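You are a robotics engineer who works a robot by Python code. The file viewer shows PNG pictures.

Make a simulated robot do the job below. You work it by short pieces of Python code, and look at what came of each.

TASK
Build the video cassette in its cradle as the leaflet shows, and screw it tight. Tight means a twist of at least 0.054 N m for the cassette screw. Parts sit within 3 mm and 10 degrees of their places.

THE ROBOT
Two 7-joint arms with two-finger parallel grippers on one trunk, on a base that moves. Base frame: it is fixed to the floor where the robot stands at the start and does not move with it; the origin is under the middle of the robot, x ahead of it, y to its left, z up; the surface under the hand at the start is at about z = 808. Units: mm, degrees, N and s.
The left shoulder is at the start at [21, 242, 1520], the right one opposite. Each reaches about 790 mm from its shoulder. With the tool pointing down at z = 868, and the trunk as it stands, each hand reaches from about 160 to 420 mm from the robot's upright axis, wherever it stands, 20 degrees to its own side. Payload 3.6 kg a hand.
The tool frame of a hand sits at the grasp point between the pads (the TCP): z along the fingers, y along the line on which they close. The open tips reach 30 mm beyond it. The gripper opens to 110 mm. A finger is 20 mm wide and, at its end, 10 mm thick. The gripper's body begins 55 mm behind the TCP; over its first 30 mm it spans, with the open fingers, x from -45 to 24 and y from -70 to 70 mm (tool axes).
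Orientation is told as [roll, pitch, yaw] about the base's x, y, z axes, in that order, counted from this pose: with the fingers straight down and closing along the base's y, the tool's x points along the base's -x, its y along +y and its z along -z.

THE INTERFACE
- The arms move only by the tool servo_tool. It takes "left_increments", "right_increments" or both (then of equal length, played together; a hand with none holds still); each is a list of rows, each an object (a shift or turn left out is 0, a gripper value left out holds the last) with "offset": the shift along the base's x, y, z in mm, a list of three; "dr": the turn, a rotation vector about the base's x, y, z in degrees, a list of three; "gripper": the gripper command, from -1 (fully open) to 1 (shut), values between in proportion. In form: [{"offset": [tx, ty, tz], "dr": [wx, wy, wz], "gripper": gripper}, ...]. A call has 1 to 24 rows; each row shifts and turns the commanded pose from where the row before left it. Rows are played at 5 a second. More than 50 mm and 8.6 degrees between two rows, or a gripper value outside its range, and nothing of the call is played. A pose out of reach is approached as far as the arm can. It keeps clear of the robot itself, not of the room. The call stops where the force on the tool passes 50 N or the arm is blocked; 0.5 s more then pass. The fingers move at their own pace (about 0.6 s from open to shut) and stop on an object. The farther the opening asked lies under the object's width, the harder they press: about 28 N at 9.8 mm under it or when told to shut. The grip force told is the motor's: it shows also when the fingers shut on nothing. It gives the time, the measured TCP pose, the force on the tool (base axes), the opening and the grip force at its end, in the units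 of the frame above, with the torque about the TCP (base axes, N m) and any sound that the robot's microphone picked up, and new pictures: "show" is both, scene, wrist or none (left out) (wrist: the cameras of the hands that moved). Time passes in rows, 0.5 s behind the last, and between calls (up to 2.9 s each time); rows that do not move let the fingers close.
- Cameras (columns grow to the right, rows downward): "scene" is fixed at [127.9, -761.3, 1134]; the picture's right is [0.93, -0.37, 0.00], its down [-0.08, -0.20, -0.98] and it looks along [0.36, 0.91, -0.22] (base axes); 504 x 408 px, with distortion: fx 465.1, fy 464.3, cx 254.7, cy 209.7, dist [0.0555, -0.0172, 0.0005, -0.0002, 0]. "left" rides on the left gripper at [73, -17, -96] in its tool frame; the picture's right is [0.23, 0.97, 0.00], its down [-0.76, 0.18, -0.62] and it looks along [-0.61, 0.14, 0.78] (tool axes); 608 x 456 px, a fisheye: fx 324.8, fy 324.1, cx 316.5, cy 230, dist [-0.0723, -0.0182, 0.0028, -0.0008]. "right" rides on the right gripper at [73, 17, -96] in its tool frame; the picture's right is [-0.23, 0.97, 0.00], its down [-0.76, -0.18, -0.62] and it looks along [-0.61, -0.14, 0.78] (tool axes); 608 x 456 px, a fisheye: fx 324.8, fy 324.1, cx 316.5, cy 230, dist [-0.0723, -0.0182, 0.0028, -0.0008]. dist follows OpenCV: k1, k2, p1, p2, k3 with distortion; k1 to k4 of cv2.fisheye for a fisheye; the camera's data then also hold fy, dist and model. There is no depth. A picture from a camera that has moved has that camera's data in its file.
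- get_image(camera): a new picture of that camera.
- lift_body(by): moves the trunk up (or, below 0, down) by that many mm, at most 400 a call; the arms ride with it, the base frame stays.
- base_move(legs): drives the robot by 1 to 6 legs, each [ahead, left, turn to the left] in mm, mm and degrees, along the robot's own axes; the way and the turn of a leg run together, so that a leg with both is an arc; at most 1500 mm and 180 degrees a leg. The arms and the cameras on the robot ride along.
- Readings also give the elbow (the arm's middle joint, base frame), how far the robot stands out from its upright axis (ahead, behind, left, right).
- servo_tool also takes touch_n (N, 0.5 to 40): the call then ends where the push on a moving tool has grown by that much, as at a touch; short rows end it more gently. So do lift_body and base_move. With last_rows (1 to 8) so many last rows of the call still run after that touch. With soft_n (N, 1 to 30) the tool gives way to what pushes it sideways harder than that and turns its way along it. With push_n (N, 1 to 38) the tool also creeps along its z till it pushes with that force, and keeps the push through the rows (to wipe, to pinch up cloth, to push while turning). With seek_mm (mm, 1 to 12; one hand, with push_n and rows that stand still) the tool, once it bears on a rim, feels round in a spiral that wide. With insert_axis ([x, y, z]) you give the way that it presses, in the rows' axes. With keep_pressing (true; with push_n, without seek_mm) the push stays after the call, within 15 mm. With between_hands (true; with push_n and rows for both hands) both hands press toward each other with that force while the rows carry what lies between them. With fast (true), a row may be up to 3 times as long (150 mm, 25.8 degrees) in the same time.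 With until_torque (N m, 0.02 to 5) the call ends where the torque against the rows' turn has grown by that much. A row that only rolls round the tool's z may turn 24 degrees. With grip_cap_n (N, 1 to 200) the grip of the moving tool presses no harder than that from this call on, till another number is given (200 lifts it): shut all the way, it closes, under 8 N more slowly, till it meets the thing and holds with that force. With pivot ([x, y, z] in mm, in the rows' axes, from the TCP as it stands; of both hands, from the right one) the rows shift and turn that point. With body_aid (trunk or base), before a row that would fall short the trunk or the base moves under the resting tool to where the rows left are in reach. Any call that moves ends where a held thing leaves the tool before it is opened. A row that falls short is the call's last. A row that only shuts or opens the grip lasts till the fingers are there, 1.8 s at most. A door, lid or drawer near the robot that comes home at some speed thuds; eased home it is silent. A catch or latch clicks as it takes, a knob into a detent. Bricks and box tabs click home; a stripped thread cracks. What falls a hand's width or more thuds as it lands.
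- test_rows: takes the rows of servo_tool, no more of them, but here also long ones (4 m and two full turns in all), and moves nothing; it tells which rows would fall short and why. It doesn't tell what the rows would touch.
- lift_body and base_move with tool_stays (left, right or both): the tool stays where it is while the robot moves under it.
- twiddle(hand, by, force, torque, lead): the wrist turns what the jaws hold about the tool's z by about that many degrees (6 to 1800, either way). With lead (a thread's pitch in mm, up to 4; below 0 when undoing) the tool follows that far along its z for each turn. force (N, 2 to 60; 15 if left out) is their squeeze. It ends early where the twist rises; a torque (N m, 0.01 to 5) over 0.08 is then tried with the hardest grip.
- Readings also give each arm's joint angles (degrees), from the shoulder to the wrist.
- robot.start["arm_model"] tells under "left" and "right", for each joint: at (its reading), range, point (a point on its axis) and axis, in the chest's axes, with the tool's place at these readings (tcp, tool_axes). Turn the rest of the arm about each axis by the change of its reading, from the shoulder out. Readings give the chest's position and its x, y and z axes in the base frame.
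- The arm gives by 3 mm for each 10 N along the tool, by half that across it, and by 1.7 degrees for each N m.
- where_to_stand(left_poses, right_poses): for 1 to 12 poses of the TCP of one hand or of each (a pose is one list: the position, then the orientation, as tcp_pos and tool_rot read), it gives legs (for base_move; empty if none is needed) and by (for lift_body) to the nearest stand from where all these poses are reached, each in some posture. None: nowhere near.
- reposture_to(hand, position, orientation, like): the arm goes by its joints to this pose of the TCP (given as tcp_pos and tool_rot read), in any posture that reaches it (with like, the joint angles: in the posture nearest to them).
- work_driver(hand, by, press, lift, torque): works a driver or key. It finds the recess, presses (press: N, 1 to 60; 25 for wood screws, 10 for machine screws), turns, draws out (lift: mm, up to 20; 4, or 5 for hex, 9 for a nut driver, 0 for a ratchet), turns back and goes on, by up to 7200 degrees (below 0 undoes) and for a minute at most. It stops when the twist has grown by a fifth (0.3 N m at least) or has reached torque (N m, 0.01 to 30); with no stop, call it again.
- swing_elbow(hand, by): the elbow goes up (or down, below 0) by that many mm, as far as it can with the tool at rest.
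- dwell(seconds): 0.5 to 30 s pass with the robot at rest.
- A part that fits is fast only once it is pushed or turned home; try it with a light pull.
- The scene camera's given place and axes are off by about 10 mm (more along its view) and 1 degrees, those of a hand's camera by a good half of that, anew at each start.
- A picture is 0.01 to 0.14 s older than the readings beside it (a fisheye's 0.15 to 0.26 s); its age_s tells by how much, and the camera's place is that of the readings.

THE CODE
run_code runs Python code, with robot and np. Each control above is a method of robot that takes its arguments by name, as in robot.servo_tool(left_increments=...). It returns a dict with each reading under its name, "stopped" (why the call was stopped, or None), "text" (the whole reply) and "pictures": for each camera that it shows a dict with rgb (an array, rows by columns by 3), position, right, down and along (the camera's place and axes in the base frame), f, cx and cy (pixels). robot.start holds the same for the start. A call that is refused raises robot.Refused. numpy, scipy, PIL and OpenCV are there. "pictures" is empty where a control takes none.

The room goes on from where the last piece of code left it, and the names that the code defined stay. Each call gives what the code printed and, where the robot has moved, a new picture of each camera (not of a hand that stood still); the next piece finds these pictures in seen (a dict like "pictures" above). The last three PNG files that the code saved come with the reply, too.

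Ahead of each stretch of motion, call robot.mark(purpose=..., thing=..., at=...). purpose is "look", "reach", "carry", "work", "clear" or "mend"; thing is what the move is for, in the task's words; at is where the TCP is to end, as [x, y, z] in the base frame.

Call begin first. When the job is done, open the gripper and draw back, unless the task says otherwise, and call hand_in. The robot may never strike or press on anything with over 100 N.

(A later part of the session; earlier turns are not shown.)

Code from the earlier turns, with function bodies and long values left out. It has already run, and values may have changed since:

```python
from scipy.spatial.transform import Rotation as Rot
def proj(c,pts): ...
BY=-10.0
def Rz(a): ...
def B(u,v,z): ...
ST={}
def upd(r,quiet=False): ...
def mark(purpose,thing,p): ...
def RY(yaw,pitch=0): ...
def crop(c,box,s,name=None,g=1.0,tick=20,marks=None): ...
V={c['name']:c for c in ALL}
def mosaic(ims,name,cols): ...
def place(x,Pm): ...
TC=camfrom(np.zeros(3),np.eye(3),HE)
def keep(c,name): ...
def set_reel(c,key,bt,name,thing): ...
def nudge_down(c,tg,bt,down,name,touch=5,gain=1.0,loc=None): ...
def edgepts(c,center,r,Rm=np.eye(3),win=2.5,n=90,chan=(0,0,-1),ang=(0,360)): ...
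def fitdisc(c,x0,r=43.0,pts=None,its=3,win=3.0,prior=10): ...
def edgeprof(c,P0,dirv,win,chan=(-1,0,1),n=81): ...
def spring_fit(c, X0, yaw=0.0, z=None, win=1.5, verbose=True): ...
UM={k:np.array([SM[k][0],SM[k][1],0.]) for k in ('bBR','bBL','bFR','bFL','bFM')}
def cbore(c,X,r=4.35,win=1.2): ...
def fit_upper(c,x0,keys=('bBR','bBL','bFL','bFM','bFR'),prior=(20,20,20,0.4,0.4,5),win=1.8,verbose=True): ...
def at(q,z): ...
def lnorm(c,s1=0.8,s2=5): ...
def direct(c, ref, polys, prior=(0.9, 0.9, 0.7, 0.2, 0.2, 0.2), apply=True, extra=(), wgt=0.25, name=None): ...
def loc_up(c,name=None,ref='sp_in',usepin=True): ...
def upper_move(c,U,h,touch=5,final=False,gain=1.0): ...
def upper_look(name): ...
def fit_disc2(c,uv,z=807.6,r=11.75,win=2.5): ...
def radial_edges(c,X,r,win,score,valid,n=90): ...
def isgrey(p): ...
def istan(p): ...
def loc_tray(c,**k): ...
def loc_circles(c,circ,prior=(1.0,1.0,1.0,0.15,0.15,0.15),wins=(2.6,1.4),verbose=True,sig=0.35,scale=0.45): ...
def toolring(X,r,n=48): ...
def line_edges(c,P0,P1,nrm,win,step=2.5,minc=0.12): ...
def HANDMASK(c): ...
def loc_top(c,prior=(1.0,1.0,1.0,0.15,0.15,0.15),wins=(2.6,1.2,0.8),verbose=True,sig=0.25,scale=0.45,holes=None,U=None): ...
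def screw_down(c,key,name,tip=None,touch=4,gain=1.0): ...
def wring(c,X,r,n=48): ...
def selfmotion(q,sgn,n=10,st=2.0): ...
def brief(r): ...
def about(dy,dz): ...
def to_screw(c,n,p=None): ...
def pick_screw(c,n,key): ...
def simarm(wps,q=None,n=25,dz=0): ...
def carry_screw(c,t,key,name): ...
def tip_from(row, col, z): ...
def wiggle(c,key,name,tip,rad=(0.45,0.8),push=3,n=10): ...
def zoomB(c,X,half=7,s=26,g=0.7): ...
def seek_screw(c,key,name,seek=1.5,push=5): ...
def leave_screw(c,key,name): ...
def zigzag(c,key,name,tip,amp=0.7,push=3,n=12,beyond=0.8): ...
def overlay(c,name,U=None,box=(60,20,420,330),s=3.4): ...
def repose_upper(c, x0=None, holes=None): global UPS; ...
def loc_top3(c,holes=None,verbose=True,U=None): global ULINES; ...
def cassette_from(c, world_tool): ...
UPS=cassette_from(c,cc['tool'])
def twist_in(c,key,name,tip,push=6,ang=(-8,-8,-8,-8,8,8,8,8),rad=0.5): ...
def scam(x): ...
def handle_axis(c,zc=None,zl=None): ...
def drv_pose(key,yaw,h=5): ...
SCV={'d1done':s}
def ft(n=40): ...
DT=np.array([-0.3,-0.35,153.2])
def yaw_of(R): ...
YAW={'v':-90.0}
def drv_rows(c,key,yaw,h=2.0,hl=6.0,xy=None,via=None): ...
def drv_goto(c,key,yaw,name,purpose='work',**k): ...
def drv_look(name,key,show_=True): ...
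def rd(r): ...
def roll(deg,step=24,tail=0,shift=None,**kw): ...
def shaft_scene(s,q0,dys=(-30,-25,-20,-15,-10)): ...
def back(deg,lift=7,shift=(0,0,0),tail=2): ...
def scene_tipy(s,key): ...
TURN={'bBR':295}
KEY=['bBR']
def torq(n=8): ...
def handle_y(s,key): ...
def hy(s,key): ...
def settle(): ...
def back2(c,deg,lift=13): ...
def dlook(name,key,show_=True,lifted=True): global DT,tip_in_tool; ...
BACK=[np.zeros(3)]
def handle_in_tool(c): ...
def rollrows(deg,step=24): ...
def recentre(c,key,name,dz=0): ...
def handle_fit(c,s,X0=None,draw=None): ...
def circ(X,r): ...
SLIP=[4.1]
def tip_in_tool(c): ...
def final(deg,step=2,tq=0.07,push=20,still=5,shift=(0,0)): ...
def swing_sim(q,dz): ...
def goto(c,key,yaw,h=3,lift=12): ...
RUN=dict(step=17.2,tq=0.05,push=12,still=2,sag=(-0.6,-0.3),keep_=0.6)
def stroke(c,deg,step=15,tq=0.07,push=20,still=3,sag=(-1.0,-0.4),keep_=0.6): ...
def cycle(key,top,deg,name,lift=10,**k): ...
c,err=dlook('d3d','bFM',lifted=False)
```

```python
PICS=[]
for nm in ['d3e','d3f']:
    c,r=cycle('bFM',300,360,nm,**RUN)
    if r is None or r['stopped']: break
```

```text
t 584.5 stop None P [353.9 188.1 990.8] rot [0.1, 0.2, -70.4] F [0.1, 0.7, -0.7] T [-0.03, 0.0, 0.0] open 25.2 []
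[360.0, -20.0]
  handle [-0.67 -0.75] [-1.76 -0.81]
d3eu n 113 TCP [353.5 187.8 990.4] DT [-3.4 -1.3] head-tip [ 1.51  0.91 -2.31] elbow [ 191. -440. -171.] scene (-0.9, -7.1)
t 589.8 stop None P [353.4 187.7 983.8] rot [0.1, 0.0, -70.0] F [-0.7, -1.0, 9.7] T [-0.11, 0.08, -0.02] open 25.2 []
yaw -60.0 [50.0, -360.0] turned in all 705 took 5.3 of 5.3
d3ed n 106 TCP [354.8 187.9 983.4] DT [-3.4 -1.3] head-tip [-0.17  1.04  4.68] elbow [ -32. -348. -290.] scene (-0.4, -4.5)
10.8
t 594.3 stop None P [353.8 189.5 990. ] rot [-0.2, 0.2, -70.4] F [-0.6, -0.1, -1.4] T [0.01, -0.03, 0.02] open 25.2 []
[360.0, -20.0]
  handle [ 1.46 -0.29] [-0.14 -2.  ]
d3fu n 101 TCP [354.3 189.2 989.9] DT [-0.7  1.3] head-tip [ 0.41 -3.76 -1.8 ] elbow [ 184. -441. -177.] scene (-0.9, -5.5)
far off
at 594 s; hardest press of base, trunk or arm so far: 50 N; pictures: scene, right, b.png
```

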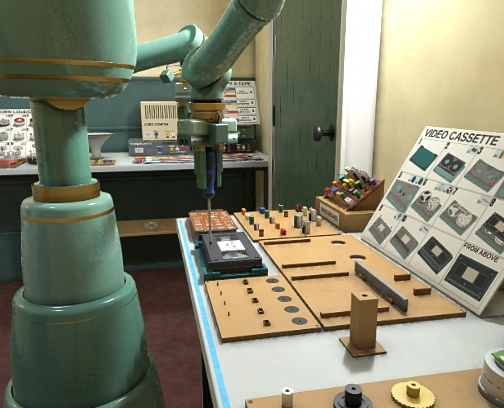

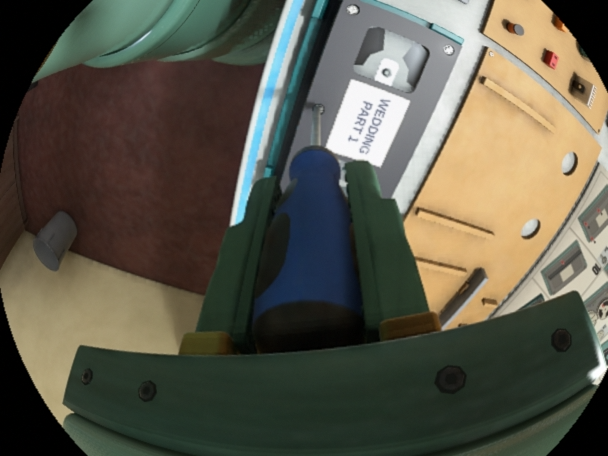

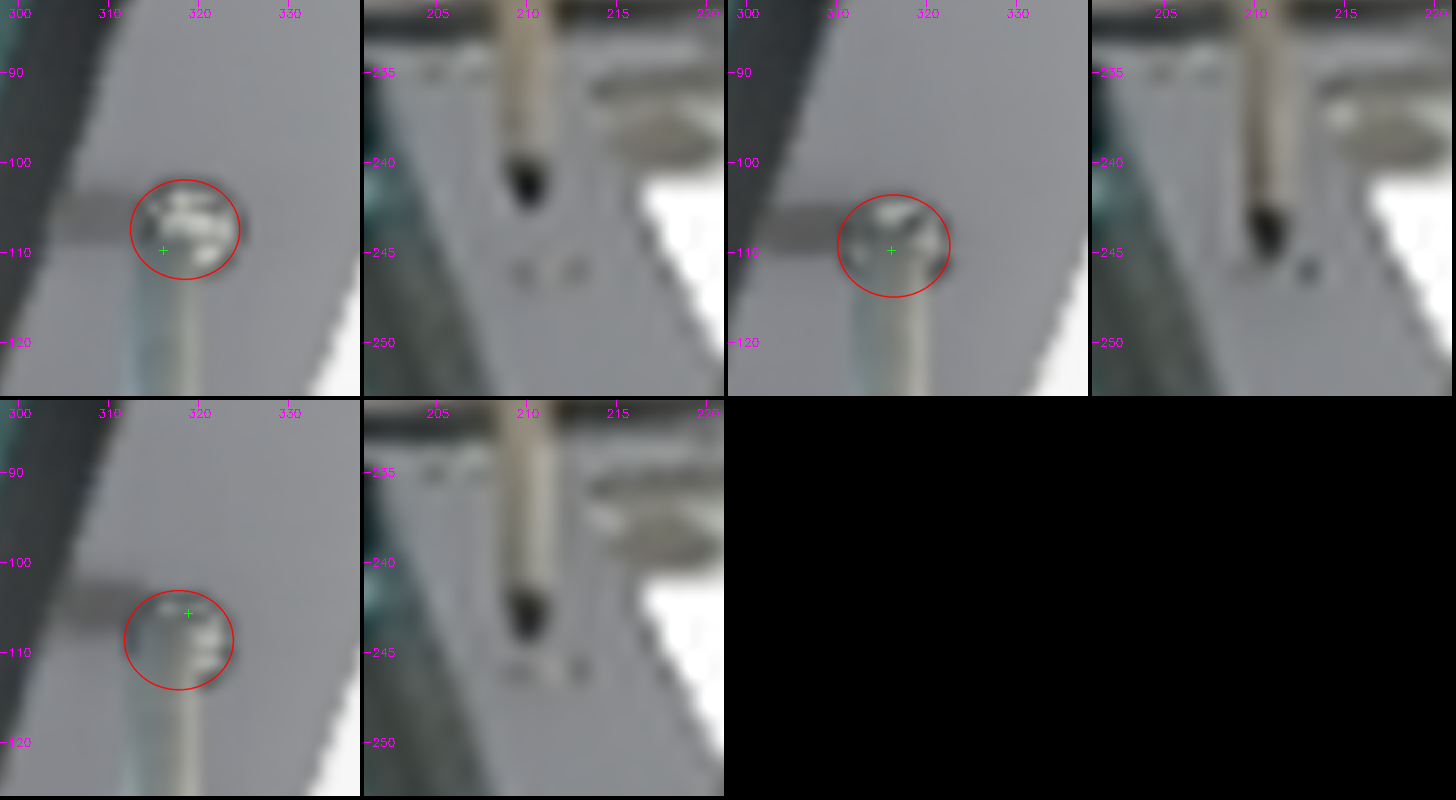

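```python
ims=[]
for n,s in [('d3a',4.8),('d3eu',4.8),('d3ed',4.8),('d3fu',2.0)]:
    HIN=[np.array([-0.5,-0.6,0]),np.array([-1.8,-1.1,0])]
    (a,b),res=handle_fit(V[n],s);t=a+(a-b)/(a[2]-b[2])*(153.2-s-a[2])-[4.2,0.65,0];print(n,np.round(a,2),np.round(b,2),np.round(res,2),np.round(t,1))
    ims.append(crop(V[n],(245,90,385,360),2.4,None,g=0.5,tick=20,marks=[(circ(a,10.75),(255,0,0)),(circ(b,13.4),(255,0,0)),([proj(TC,t)],(0,255,0))]))
mosaic(ims,'a.png',4)
q0=proj(V['scn'],B(*place(UPS,UM['bFM'])))
mosaic([crop(SCV[n],(q0[0]-24,q0[1]-125,q0[0]+24,q0[1]+6),7,None,g=0.6,tick=20) for n in ['d3a','d3eu','d3ed','d3fu']],'b.png',4)
```

```text
d3a [-0.85 -0.52 41.7 ] [ -1.44  -1.34 -40.1 ] [0.1  0.18] [ -4.3  -0.1 148.4]
d3eu [-0.67 -0.75 41.7 ] [ -1.78  -0.88 -40.1 ] [0.09 0.23] [ -3.4  -1.2 148.4]
d3ed [-0.42 -0.75 41.7 ] [ -2.    -1.46 -40.1 ] [0.11 0.19] [ -2.6  -0.5 148.4]
d3fu [ 0.3  -0.57 44.5 ] [ -0.18  -0.77 -37.3 ] [0.1  0.13] [ -3.3  -1.  151.2]
at 594 s; hardest press of base, trunk or arm so far: 50 N; pictures: a.png, b.png
```

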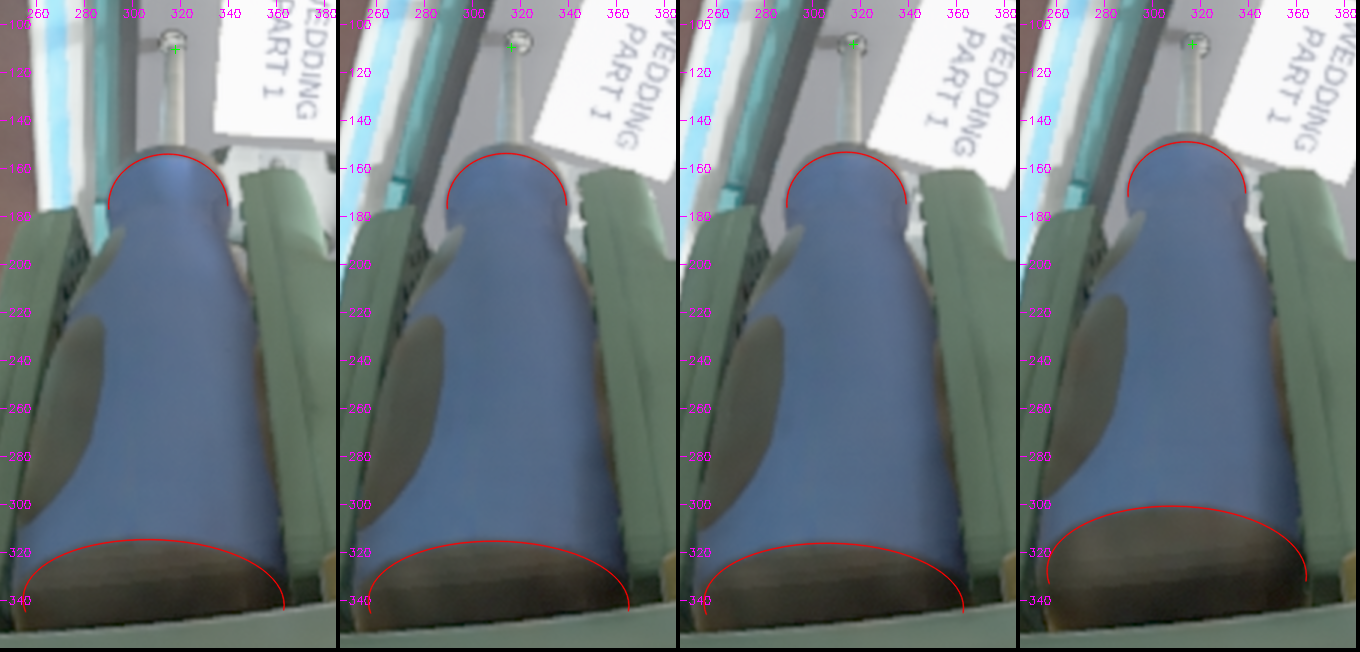

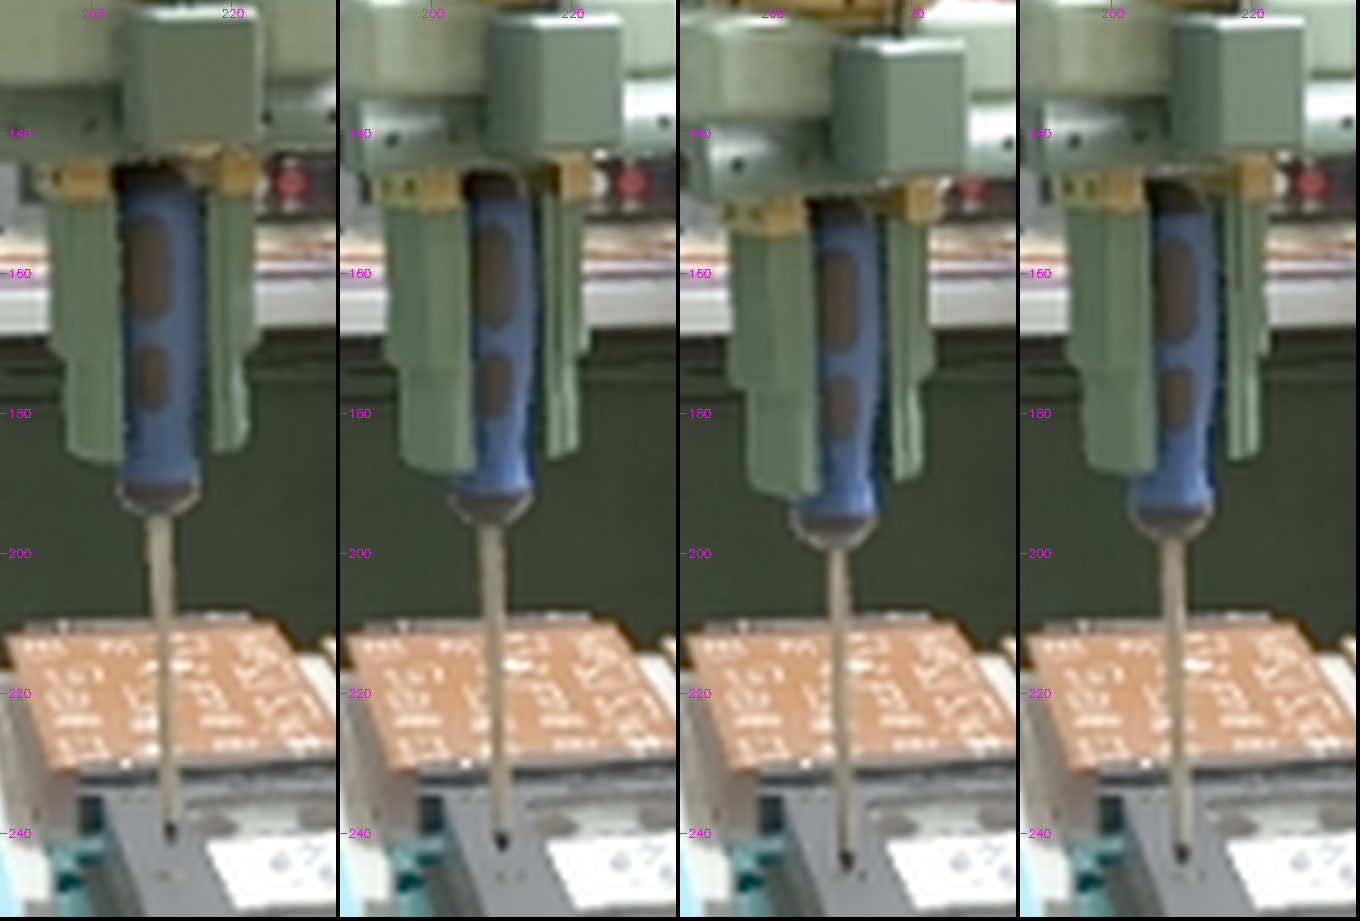

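```python
def tip_in_tool(c):
    best=None
    for s0 in (SLIP[0],0.0,2.5,5.0):
        s=s0;HIN[:]=[np.array([-0.4,-0.65,0]),np.array([-2.0,-1.1,0])]
        for it in range(3):
            (a,b),res=handle_fit(c,s);s=s+(-1.25-(a[0]+b[0])/2)/0.71 if it<2 else s
        if best is None or sum(res)<best[0]-0.03: best=(sum(res),s,a,b)
    _,s,a,b=best;SLIP[0]=s
    t=a+(a-b)/(a[2]-b[2])*(153.2-s-a[2])-[4.2,0.65,0];print('  handle',np.round(a[:2],2),np.round(b[:2],2),'slip',round(s,1),'res',round(best[0],2));return t
for n in ['d1s','d2a','d2e','d2j','d2m','d3a','d3eu']: print(n,np.round(tip_in_tool(V[n]),1))
PICS=[];c,err=dlook('d3fu','bFM')
```

```text
handle [ 0.43 -0.46] [-3.38 -0.88] slip -0.1 res 0.31
d1s [  1.2  -0.6 153.3]
  handle [ 0.39 -0.59] [-2.88 -0.95] slip 0.2 res 0.41
d2a [  0.5  -0.8 153. ]
  handle [ 1.27 -0.61] [-3.8 -1.1] slip 0.8 res 0.33
d2e [  3.7  -0.6 152.4]
  handle [-0.84 -0.5 ] [-1.74 -0.84] slip 2.5 res 0.34
d2j [ -3.9  -0.7 150.7]
  handle [-0.94 -0.72] [-1.75 -1.68] slip 4.5 res 0.35
d2m [ -4.1  -0.1 148.7]
  handle [-0.91 -0.54] [-1.61 -1.41] slip 4.7 res 0.31
d3a [ -4.2  -0.  148.5]
  handle [-0.7  -0.76] [-1.85 -0.85] slip 4.7 res 0.33
d3eu [ -3.4  -1.3 148.5]
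  handle [-0.39 -0.73] [-2.06 -1.29] slip 0.4 res 0.32
d3fu n 96 TCP [354.3 189.2 989.8] DT [-2.4 -0.7] head-tip [ 1.23 -1.25  2.71] elbow [ 184. -441. -177.] scene (-0.9, -5.5)
at 594 s; hardest press of base, trunk or arm so far: 50 N; pictures: b.png
```

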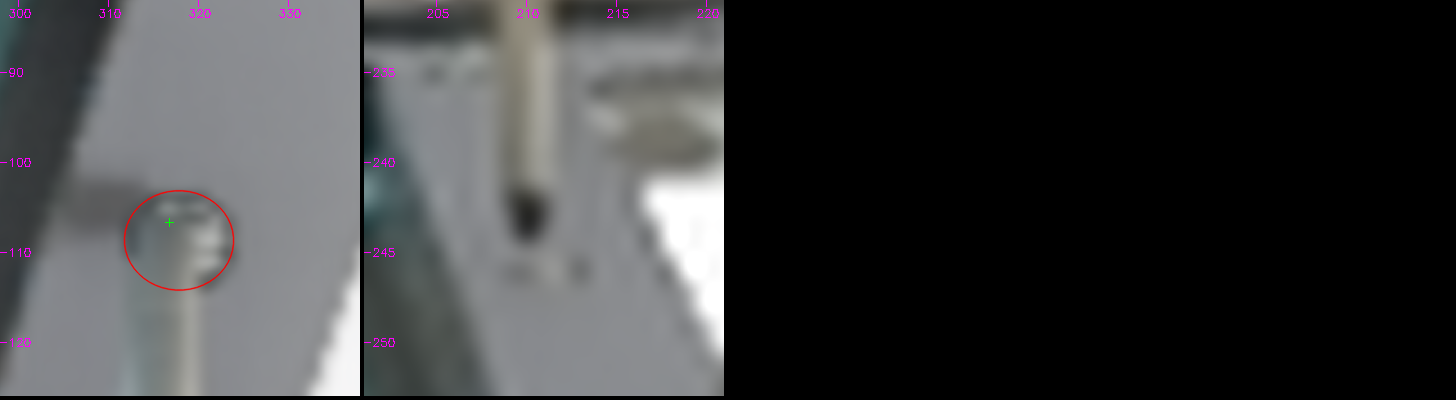

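```python
c,err=recentre(c,'bFM','d3g',dz=3.5)
if np.hypot(*err[:2])<2.5:
    mark('work','screw',[355.5,187,987.5])
    r=stroke(c,-360,**RUN);settle();c,err=dlook('d3h','bFM',lifted=False);print(hy(SCV['d3h'],'bFM'))
```

```text
stop None | t 595.2 | R [353.  188.7 994. ] [  0.2  -0.3 -71. ] F [-1.4, 0.2, -0.4] open 25.2 grip 27.9 q [  45.   45. -109.  111.   55.  -72. -167.]
  handle [-0.54 -0.78] [-2.41 -1.66] slip 0.1 res 0.27
d3g n 108 TCP [354.1 188.4 993.5] DT [-2.3 -0.3] head-tip [-0.38 -0.38 -0.66] elbow [ 183. -442. -176.] scene (-0.6, -7.2)
t 600.5 stop None P [353.2 188.5 986.5] rot [0.0, -0.1, -70.7] F [0.0, -0.5, 8.9] T [-0.11, -0.02, -0.03] open 25.2 []
yaw -60.7 [50.0, -360.0] turned in all 1065 took 5.3 of 5.3
d3h n 106 TCP [354.2 187.7 986.2] DT [-2.3 -0.3] head-tip [-0.22  0.55  6.6 ] elbow [ -39. -338. -292.] scene (-0.5, -3.7)
11.38
at 601 s; hardest press of base, trunk or arm so far: 50 N; pictures: scene, right, b.png
```

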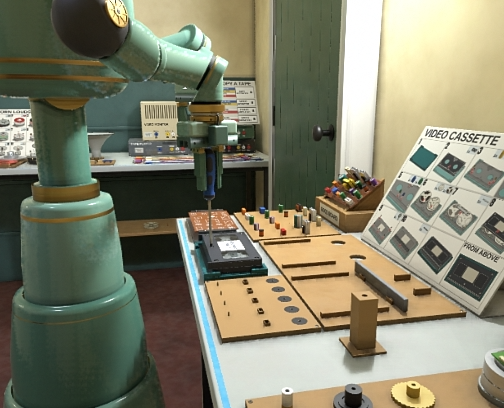

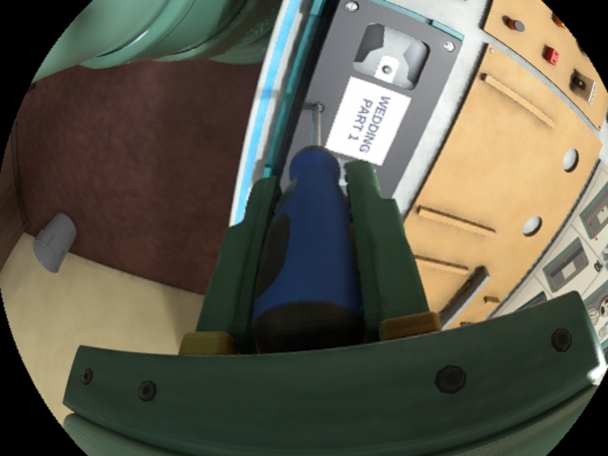

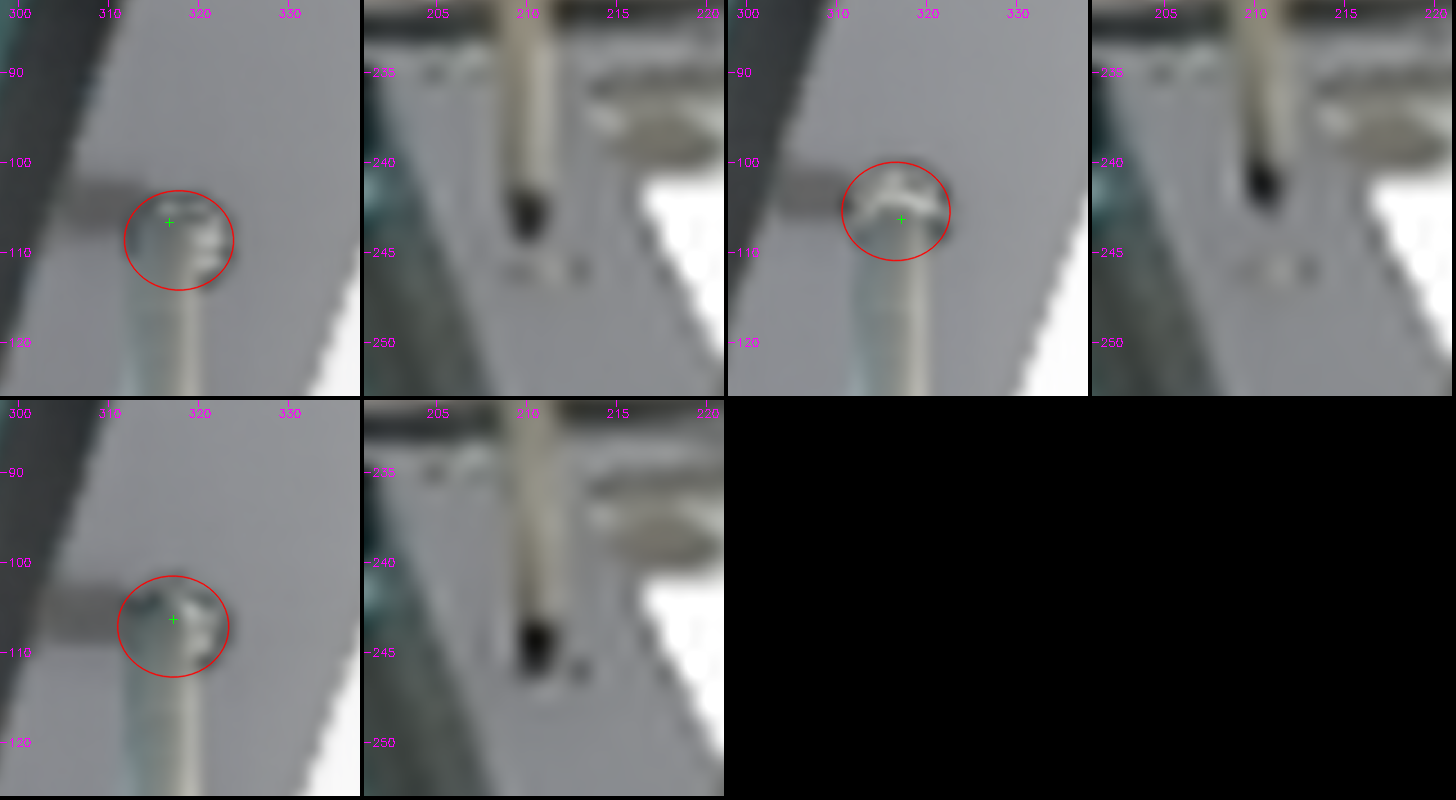

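```python
FIN=dict(step=17.2,tq=0.07,push=20,still=2,sag=(-0.8,-0.3),keep_=0.7)
PICS=[]
c,r=cycle('bFM',298,360,'d3i',lift=11,**FIN)
if r is not None and not r['stopped']:
    c,r=cycle('bFM',298,180,'d3j',lift=14,**{**FIN,'step':10,'still':3})
```

```text
t 605.2 stop None P [355.4 187.3 993.6] rot [-0.2, 0.2, -72.2] F [0.8, -0.4, 0.8] T [0.01, -0.01, 0.0] open 25.2 []
[360.0, -30.0]
  handle [ 0.94 -0.43] [ 1.13 -1.18] slip 1.1 res 0.23
d3iu n 113 TCP [356.7 186.5 993.3] DT [-3.5 -0.1] head-tip [-1.99  1.97 -1.49] elbow [ 176. -447. -177.] scene (0.1, -6.2)
t 610.5 stop None P [353.4 189.  986.2] rot [0.1, -0.2, -71.9] F [0.3, -0.7, 17.5] T [-0.07, 0.1, 0.02] open 25.2 []
yaw -61.9 [50.0, -360.0] turned in all 1425 took 5.3 of 5.3
d3id n 112 TCP [354.3 188.6 987.1] DT [-3.5 -0.1] head-tip [-0.34  0.53  4.68] elbow [ -49. -315. -297.] scene (-0.8, -3.5)
11.67
t 615.5 stop None P [352.4 190.  995.1] rot [-0.1, -0.1, -72.3] F [0.3, 0.2, -1.3] T [-0.01, -0.01, 0.01] open 25.2 []
[360.0, -30.0]
  handle [ 0.6  -0.54] [ 1.25 -0.67] slip 1.3 res 0.24
d3ju n 115 TCP [353.3 189.4 995.1] DT [-4.4 -1. ] head-tip [ 0.88  0.99 -3.48] elbow [ 171. -445. -183.] scene (-1.6, -7.3)
t 618.2 stop stopped in row 12 (right hand): the torque grew by the amount asked; the commanded pose is now the measured one P [357.4 189.7 985.3] rot [-1.1, 0.2, -128.6] F [0.0, 1.0, 1.4] T [0.1, 0.09, 0.05] open 25.2 []
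yaw 241.4 [350.0, -80.0] turned in all 1481 took 2.7 of 4.9
d3jd n 131 TCP [358.6 188.8 985.4] DT [-4.4 -1. ] head-tip [ 1.93 -1.65  6.13] elbow [ 144. -448. -200.] scene (-0.8, -2.9)
12.12
at 619 s; hardest press of base, trunk or arm so far: 50 N; pictures: scene, right, b.png
```

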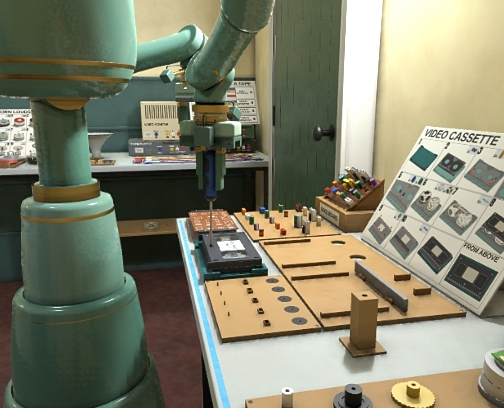

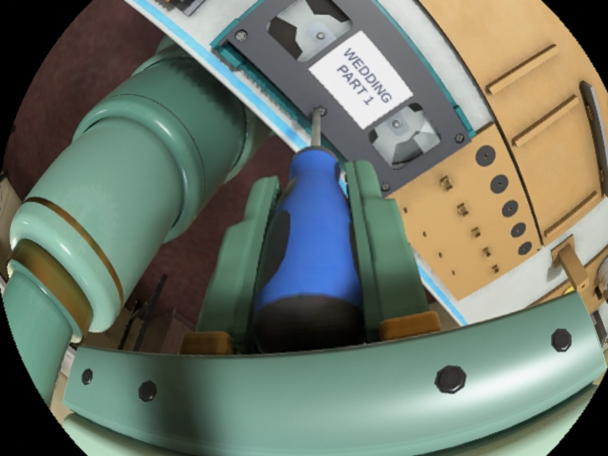

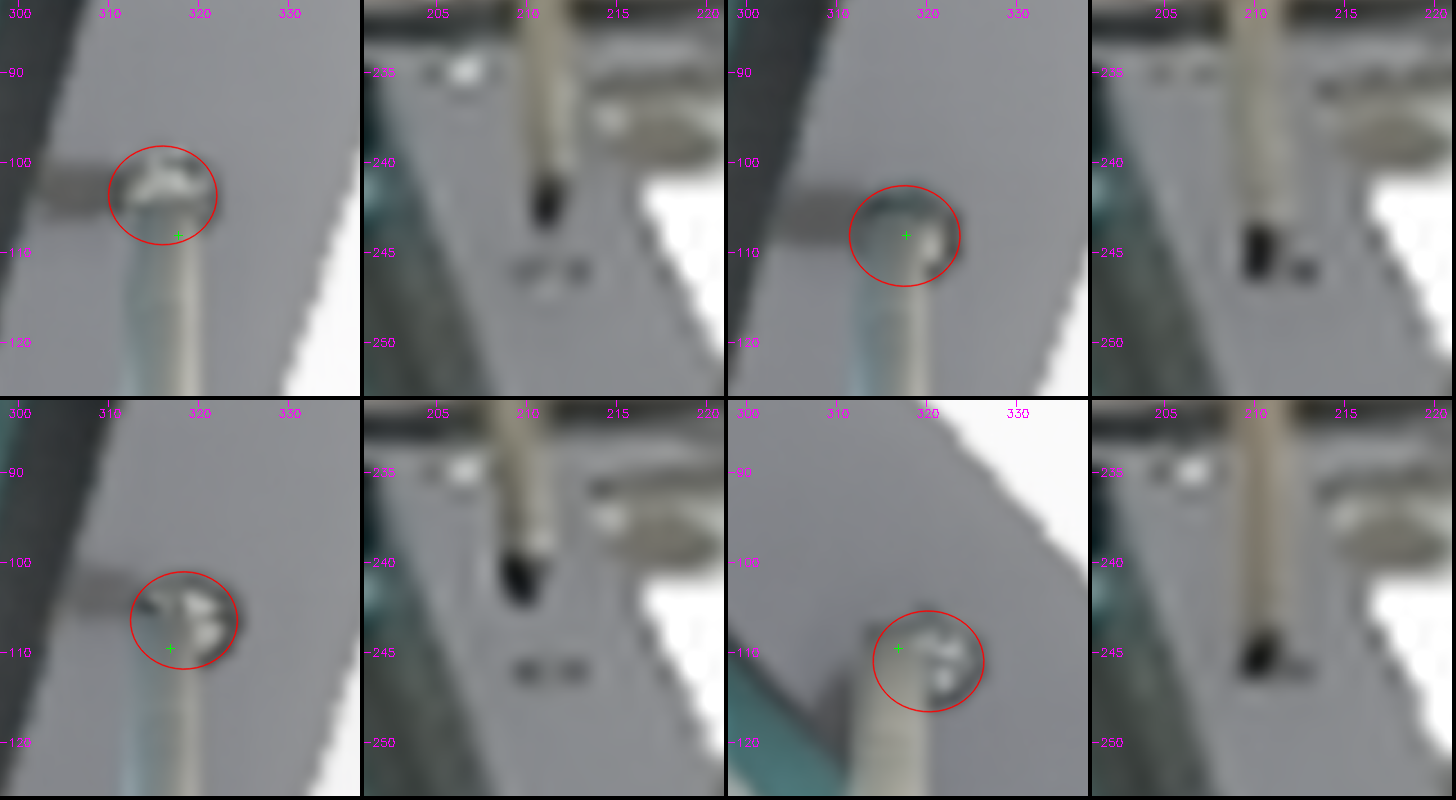

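```python
def tip_in_tool(c):
    cands=[]
    for s0 in np.arange(-10,7,1.5):
        s=s0;HIN[:]=[np.array([-0.4,-0.65,0]),np.array([-2.0,-1.1,0])]
        (a,b),res=handle_fit(c,s);m=(a[0]+b[0])/2
        if abs(m+1.25)>1.0: continue
        s=s+(-1.25-m)/0.71;(a,b),res=handle_fit(c,s);cands.append((sum(res)+0.2*abs((a[0]+b[0])/2+1.25),s,a,b))
    cands.sort(key=lambda t:t[0]);best=cands[0];_,s,a,b=best;SLIP[0]=s
    t=a+(a-b)/(a[2]-b[2])*(153.2-s-a[2])-[4.2,0.65,0];print('  handle',np.round(a[:2],2),np.round(b[:2],2),'slip',round(s,1),'res',round(best[0],2));c['hab']=(a,b);return t
ims=[]
for n in ['d3g','d3h','d3iu','d3id','d3ju','d3jd']:
    t=tip_in_tool(V[n]);print(n,np.round(t,1));a,b=V[n]['hab']
    ims.append(crop(V[n],(255,90,375,350),1.9,None,g=0.5,tick=40,marks=[(circ(a,10.75),(255,0,0)),(circ(b,13.4),(255,0,0)),([proj(TC,t)],(0,255,0))]))
mosaic(ims,'a.png',6)
q0=proj(V['scn'],B(*place(UPS,UM['bFM'])))
mosaic([crop(SCV[n],(q0[0]-20,q0[1]-115,q0[0]+20,q0[1]+6),6,None,g=0.6,tick=20) for n in ['d3g','d3h','d3iu','d3id','d3ju','d3jd']],'b.png',6)
```

```text
handle [-0.44 -0.76] [-2.13 -1.48] slip 0.3 res 0.33
d3g [ -2.4  -0.5 152.9]
  handle [-0.41 -0.85] [-2.08 -1.21] slip 0.4 res 0.38
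d3h [ -2.4  -1.  152.8]
  handle [-0.45 -0.84] [-2.04 -1.16] slip -2.2 res 0.32
d3iu [ -2.6  -1.1 155.4]
  handle [-0.51 -0.83] [-1.75 -1.48] slip -1.3 res 0.36
d3id [ -3.1  -0.6 154.5]
  handle [-0.51 -0.82] [-1.8  -1.07] slip -1.3 res 0.35
d3ju [ -3.   -1.1 154.5]
  handle [-0.86 -0.97] [-1.62 -0.88] slip -1.0 res 0.35
d3jd [ -4.1  -1.7 154.2]
at 619 s; hardest press of base, trunk or arm so far: 50 N; pictures: a.png, b.png
```

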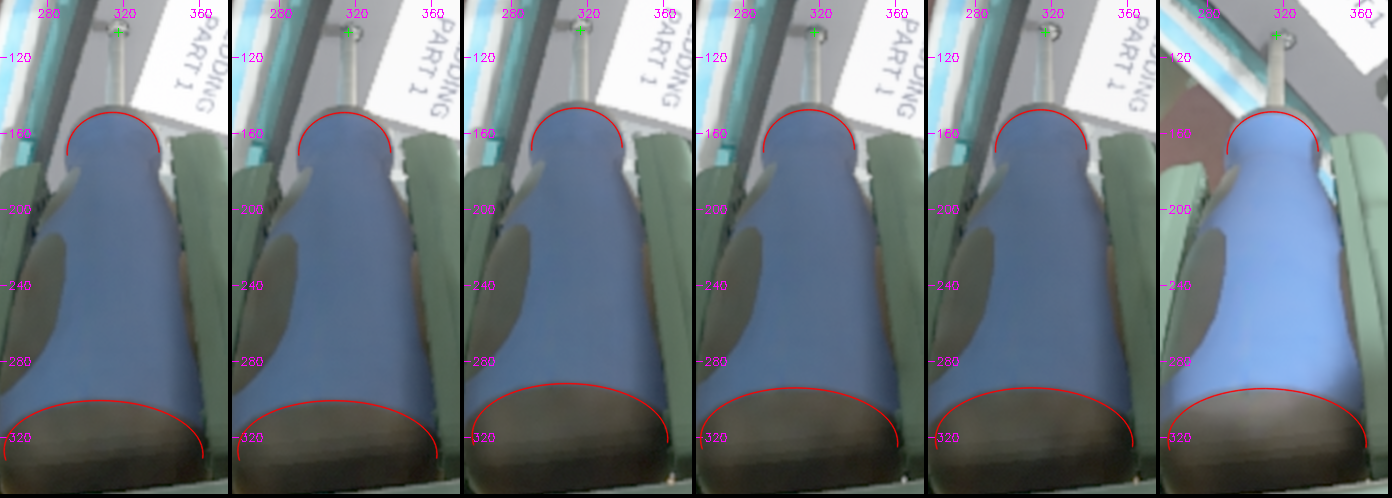

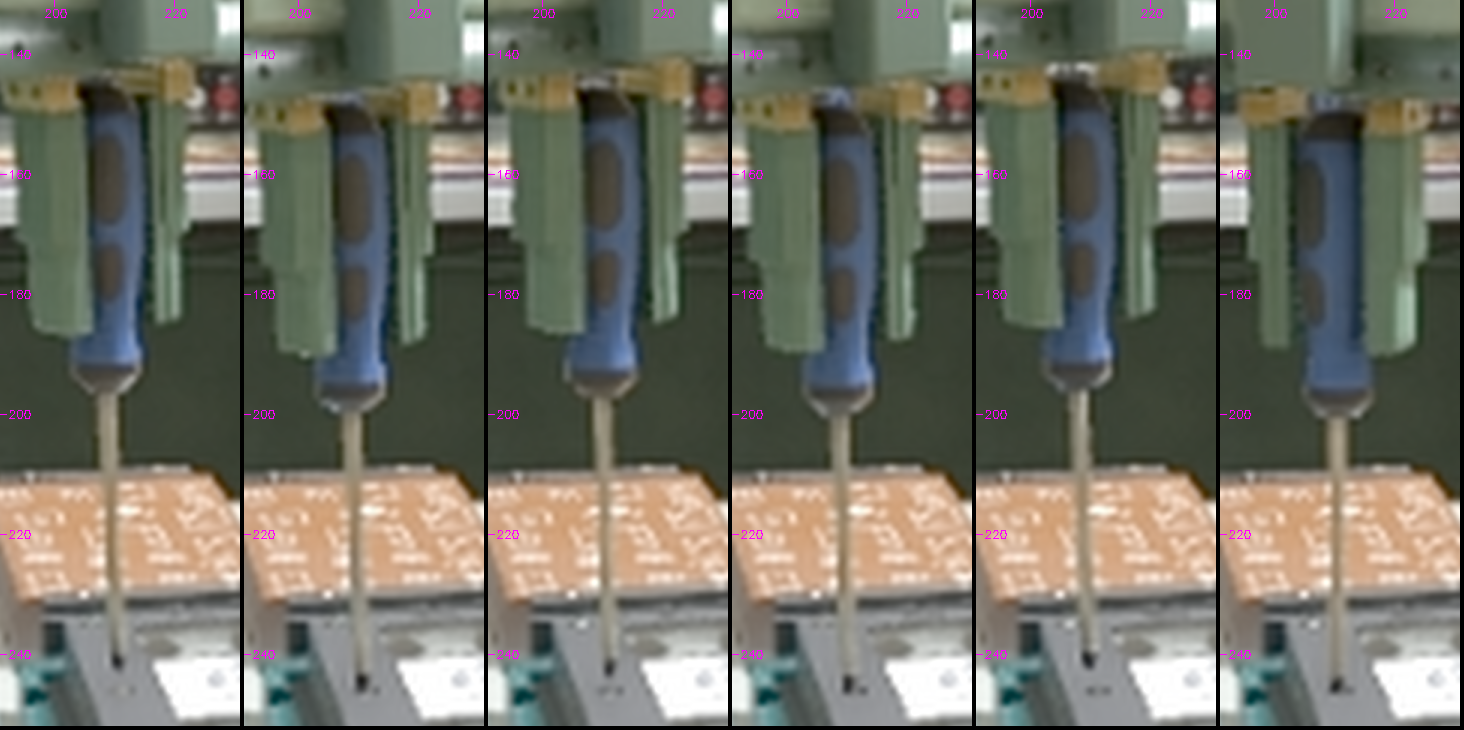

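```python
def snug(key,name,dz=6.5):
    c,err=dlook(name+'0',key,show_=False)
    c,err=recentre(c,key,name+'1',dz=dz)
    if np.hypot(*err[:2])>2.5: print('far off');return c,None
    mark('work','screw',np.r_[c['est'][0][:2],c['est'][0][2]-dz])
    r=final(-54,step=3,shift=err[:2],still=5);settle();c,err=dlook(name+'2',key);print(hy(SCV[name+'2'],key));return c,r
PICS=[];c,r=snug('bFM','d3k')
```

```text
handle [-0.86 -0.97] [-1.67 -0.93] slip -1.1 res 0.34
d3k0 n 131 TCP [358.6 188.8 985.5] DT [-4.  -1.7] head-tip [ 2.35 -2.44  8.49] elbow [ 144. -448. -200.] scene (-0.8, -2.9)
stop None | t 619.5 | R [357.9 188.1 990.6] [   0.1    0.1 -129.2] F [0.0, 0.2, -0.8] open 25.2 grip 27.5 q [  32.   47.  -92.  110.   55.  -78. -117.]
  handle [-0.89 -0.95] [-1.63 -1.03] slip -1.0 res 0.41
d3k1 n 123 TCP [358.9 187.3 990.6] DT [-4.1 -1.5] head-tip [-0.5   1.28  3.38] elbow [ 143. -449. -199.] scene (1.0, -5.4)
t 623.5 stop stopped in row 12 (right hand): the torque grew by the amount asked; the commanded pose is now the measured one P [360.1 191.6 986.2] rot [0.4, 0.1, -145.2] F [1.2, -0.9, 1.2] T [0.01, 0.0, 0.0] open 25.2 []
yaw 224.8 turned 16.6
  handle [-1.72 -0.3 ] [-0.68 -1.13] slip -0.4 res 0.36
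d3k2 n 143 TCP [359.9 191.4 986.3] DT [-7.3  0.1] head-tip [-0.32 -0.11  6.99] elbow [ 138. -445. -207.] scene (1.0, -3.4)
10.89
at 624 s; hardest press of base, trunk or arm so far: 50 N; pictures: scene, right, b.png
```

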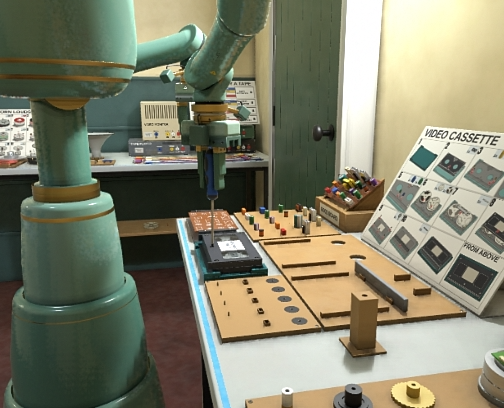

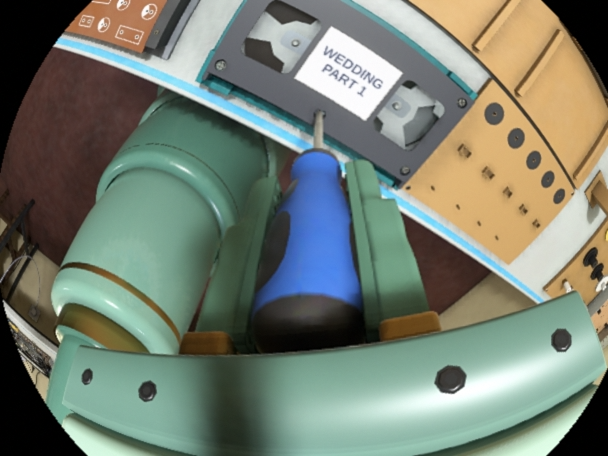

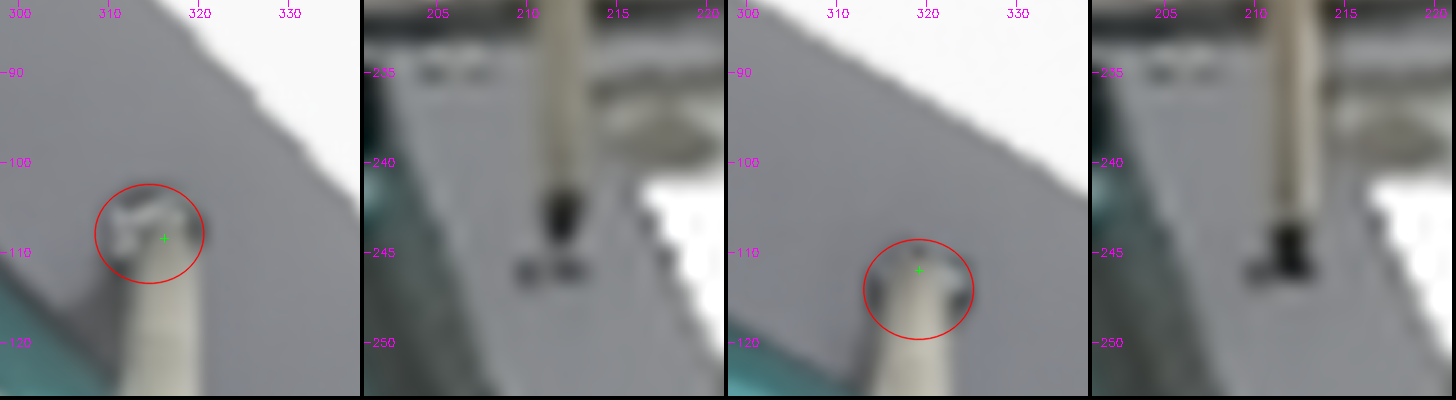

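```python
r=final(-36,step=2,shift=(-1.2,-0.8),still=5);settle();PICS=[];c,err=dlook('d3l','bFM');print(hy(SCV['d3l'],'bFM'))
```

```text
t 626.4 stop stopped in row 9 (right hand): the torque grew by the amount asked; the commanded pose is now the measured one P [360.6 191.9 986.5] rot [0.3, 0.3, -148.8] F [0.1, -0.4, 1.8] T [-0.02, -0.04, -0.01] open 25.2 []
yaw 221.2 turned 3.6
  handle [-1.82 -0.33] [-0.56 -1.5 ] slip -0.4 res 0.35
d3l n 143 TCP [360.6 191.5 986.5] DT [-7.7  0.6] head-tip [-1.18 -0.11  6.84] elbow [ 135. -445. -208.] scene (1.5, -3.5)
10.88
at 627 s; hardest press of base, trunk or arm so far: 50 N; pictures: scene, right, b.png
```

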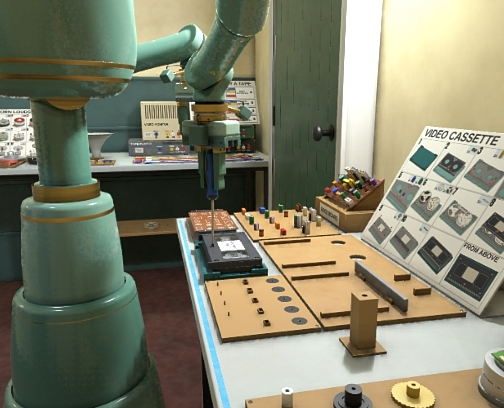

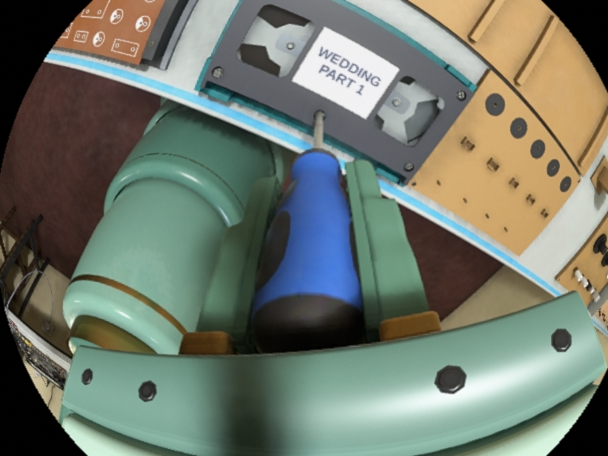

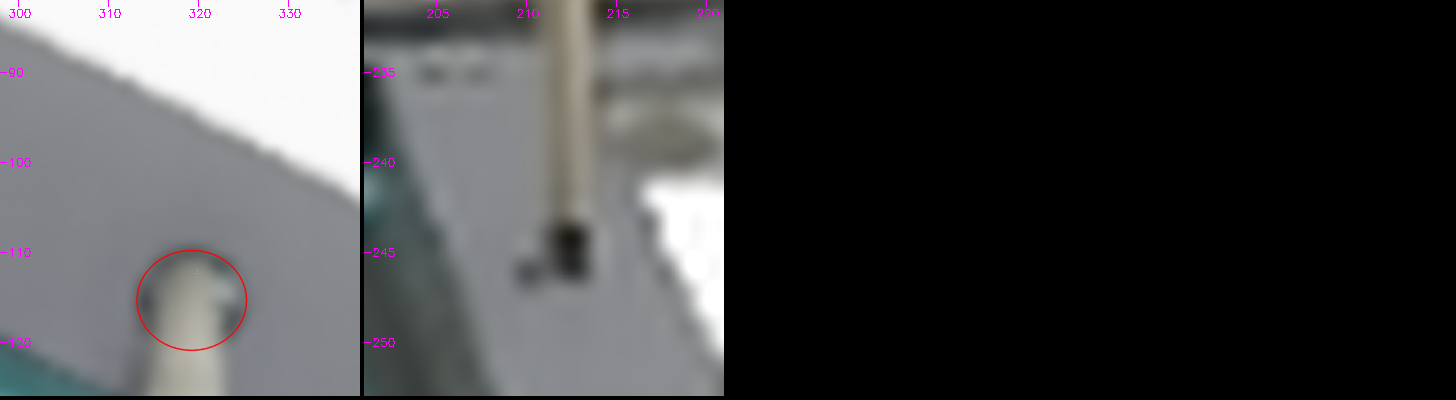

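```python
sh=(place(UPS,UM['bFM'])-c['est'][0])[:2]*1.05
mark('mend','screwdriver',np.r_[c['est'][0][:2]+sh,986])
rows=[{}]*2+[{'offset':[float(x) for x in Rz(BY)@np.r_[sh/4,0]]}]*4+[{}]
r=robot.servo_tool(right_increments=rows,push_n=14);upd(r,True);rd(r);settle()
PICS=[];c,err=dlook('d3m','bFM')
```

```text
t 628.7 stop None P [356.1 187.1 985.9] rot [0.2, 1.1, -148.9] F [0.3, 1.2, 12.4] T [0.21, -0.23, 0.0] open 25.3 []
  handle [-0.35 -0.61] [-2.22 -1.42] slip -0.7 res 0.36
d3m n 145 TCP [356.2 186.7 986.1] DT [-2.1 -0.2] head-tip [-1.48 -1.09  7.48] elbow [ 131. -449. -207.] scene (1.4, -3.4)
at 629 s; hardest press of base, trunk or arm so far: 50 N; pictures: scene, right, b.png
```

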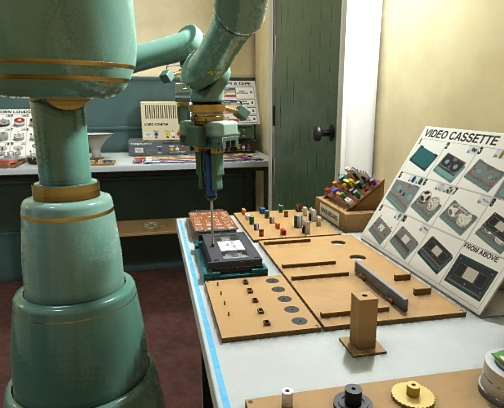

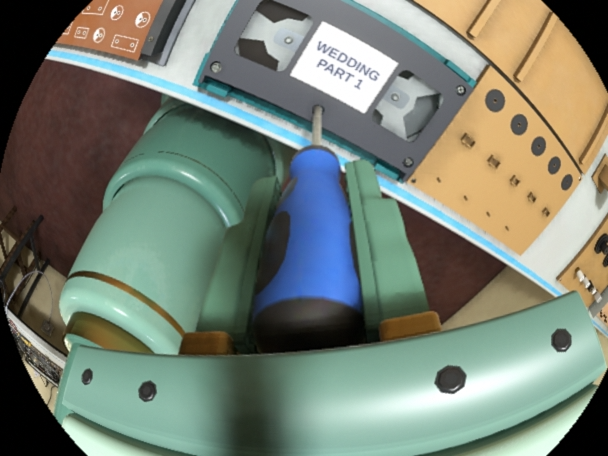

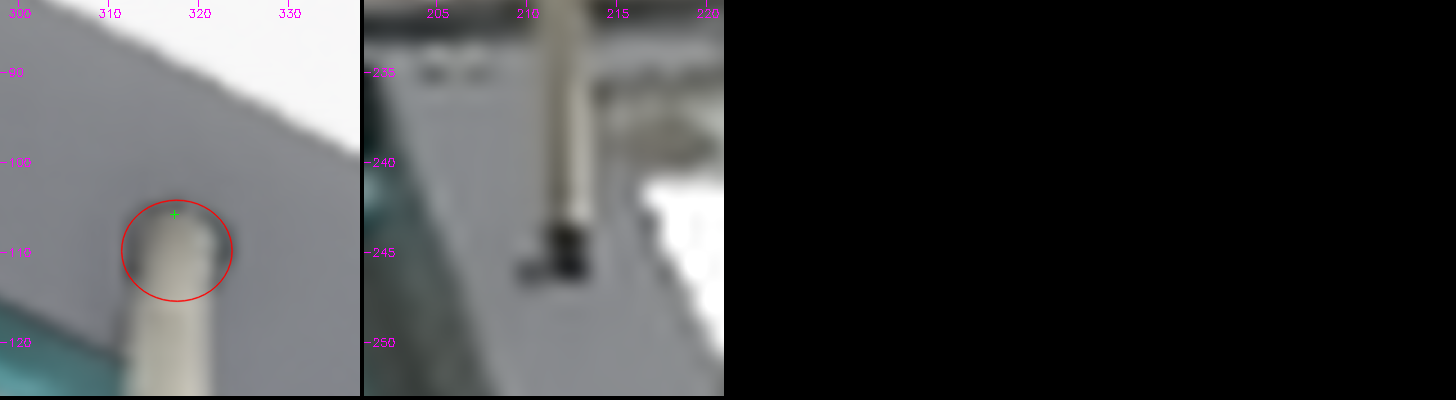

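```python
P=np.r_[place(UPS,UM['bFL'])[:2],990]
o=simarm([(P,RY(y)) for y in (285,195,105,60,15)])
goto(V['d3m'],'bFL',285,lift=17)
PICS=[];c,err=dlook('d4a','bFL')
```

```text
[353. 270. 990.] q [  42.   32. -100.  102.   62.  -80. -153.] elbow(chest) [ 201. -384. -212.]
[353. 270. 990.] q [ 28.  33. -83. 102.  59. -90. -70.] elbow(chest) [ 154. -386. -243.]
[353. 270. 990.] q [ 13.  29. -63. 102.  55. -99.  11.] elbow(chest) [  98. -369. -275.]
[353. 270. 990.] q [   5.   24.  -52.  102.   51. -103.   49.] elbow(chest) [  64. -348. -291.]
[353. 270. 990.] q [  -3.   17.  -40.  102.   45. -107.   85.] elbow(chest) [  27. -313. -305.]
stop None | t 632.0 | R [351.7 270.1 991.9] [  0.   -0.7 -85.2] F [-0.2, -0.3, -1.1] open 25.2 grip 27.8 q [  42.   32. -100.  102.   62.  -82. -152.]
[340.0, -40.0] []
  handle [-0.66 -0.67] [-1.87 -1.32] slip -0.7 res 0.33
d4a n 62 TCP [352.  270.7 992. ] DT [-3.3 -0.5] head-tip [0.37 4.41 1.52] elbow [ 202. -384. -211.] scene (-0.8, -4.4)
at 632 s; hardest press of base, trunk or arm so far: 50 N; pictures: scene, right, b.png
```

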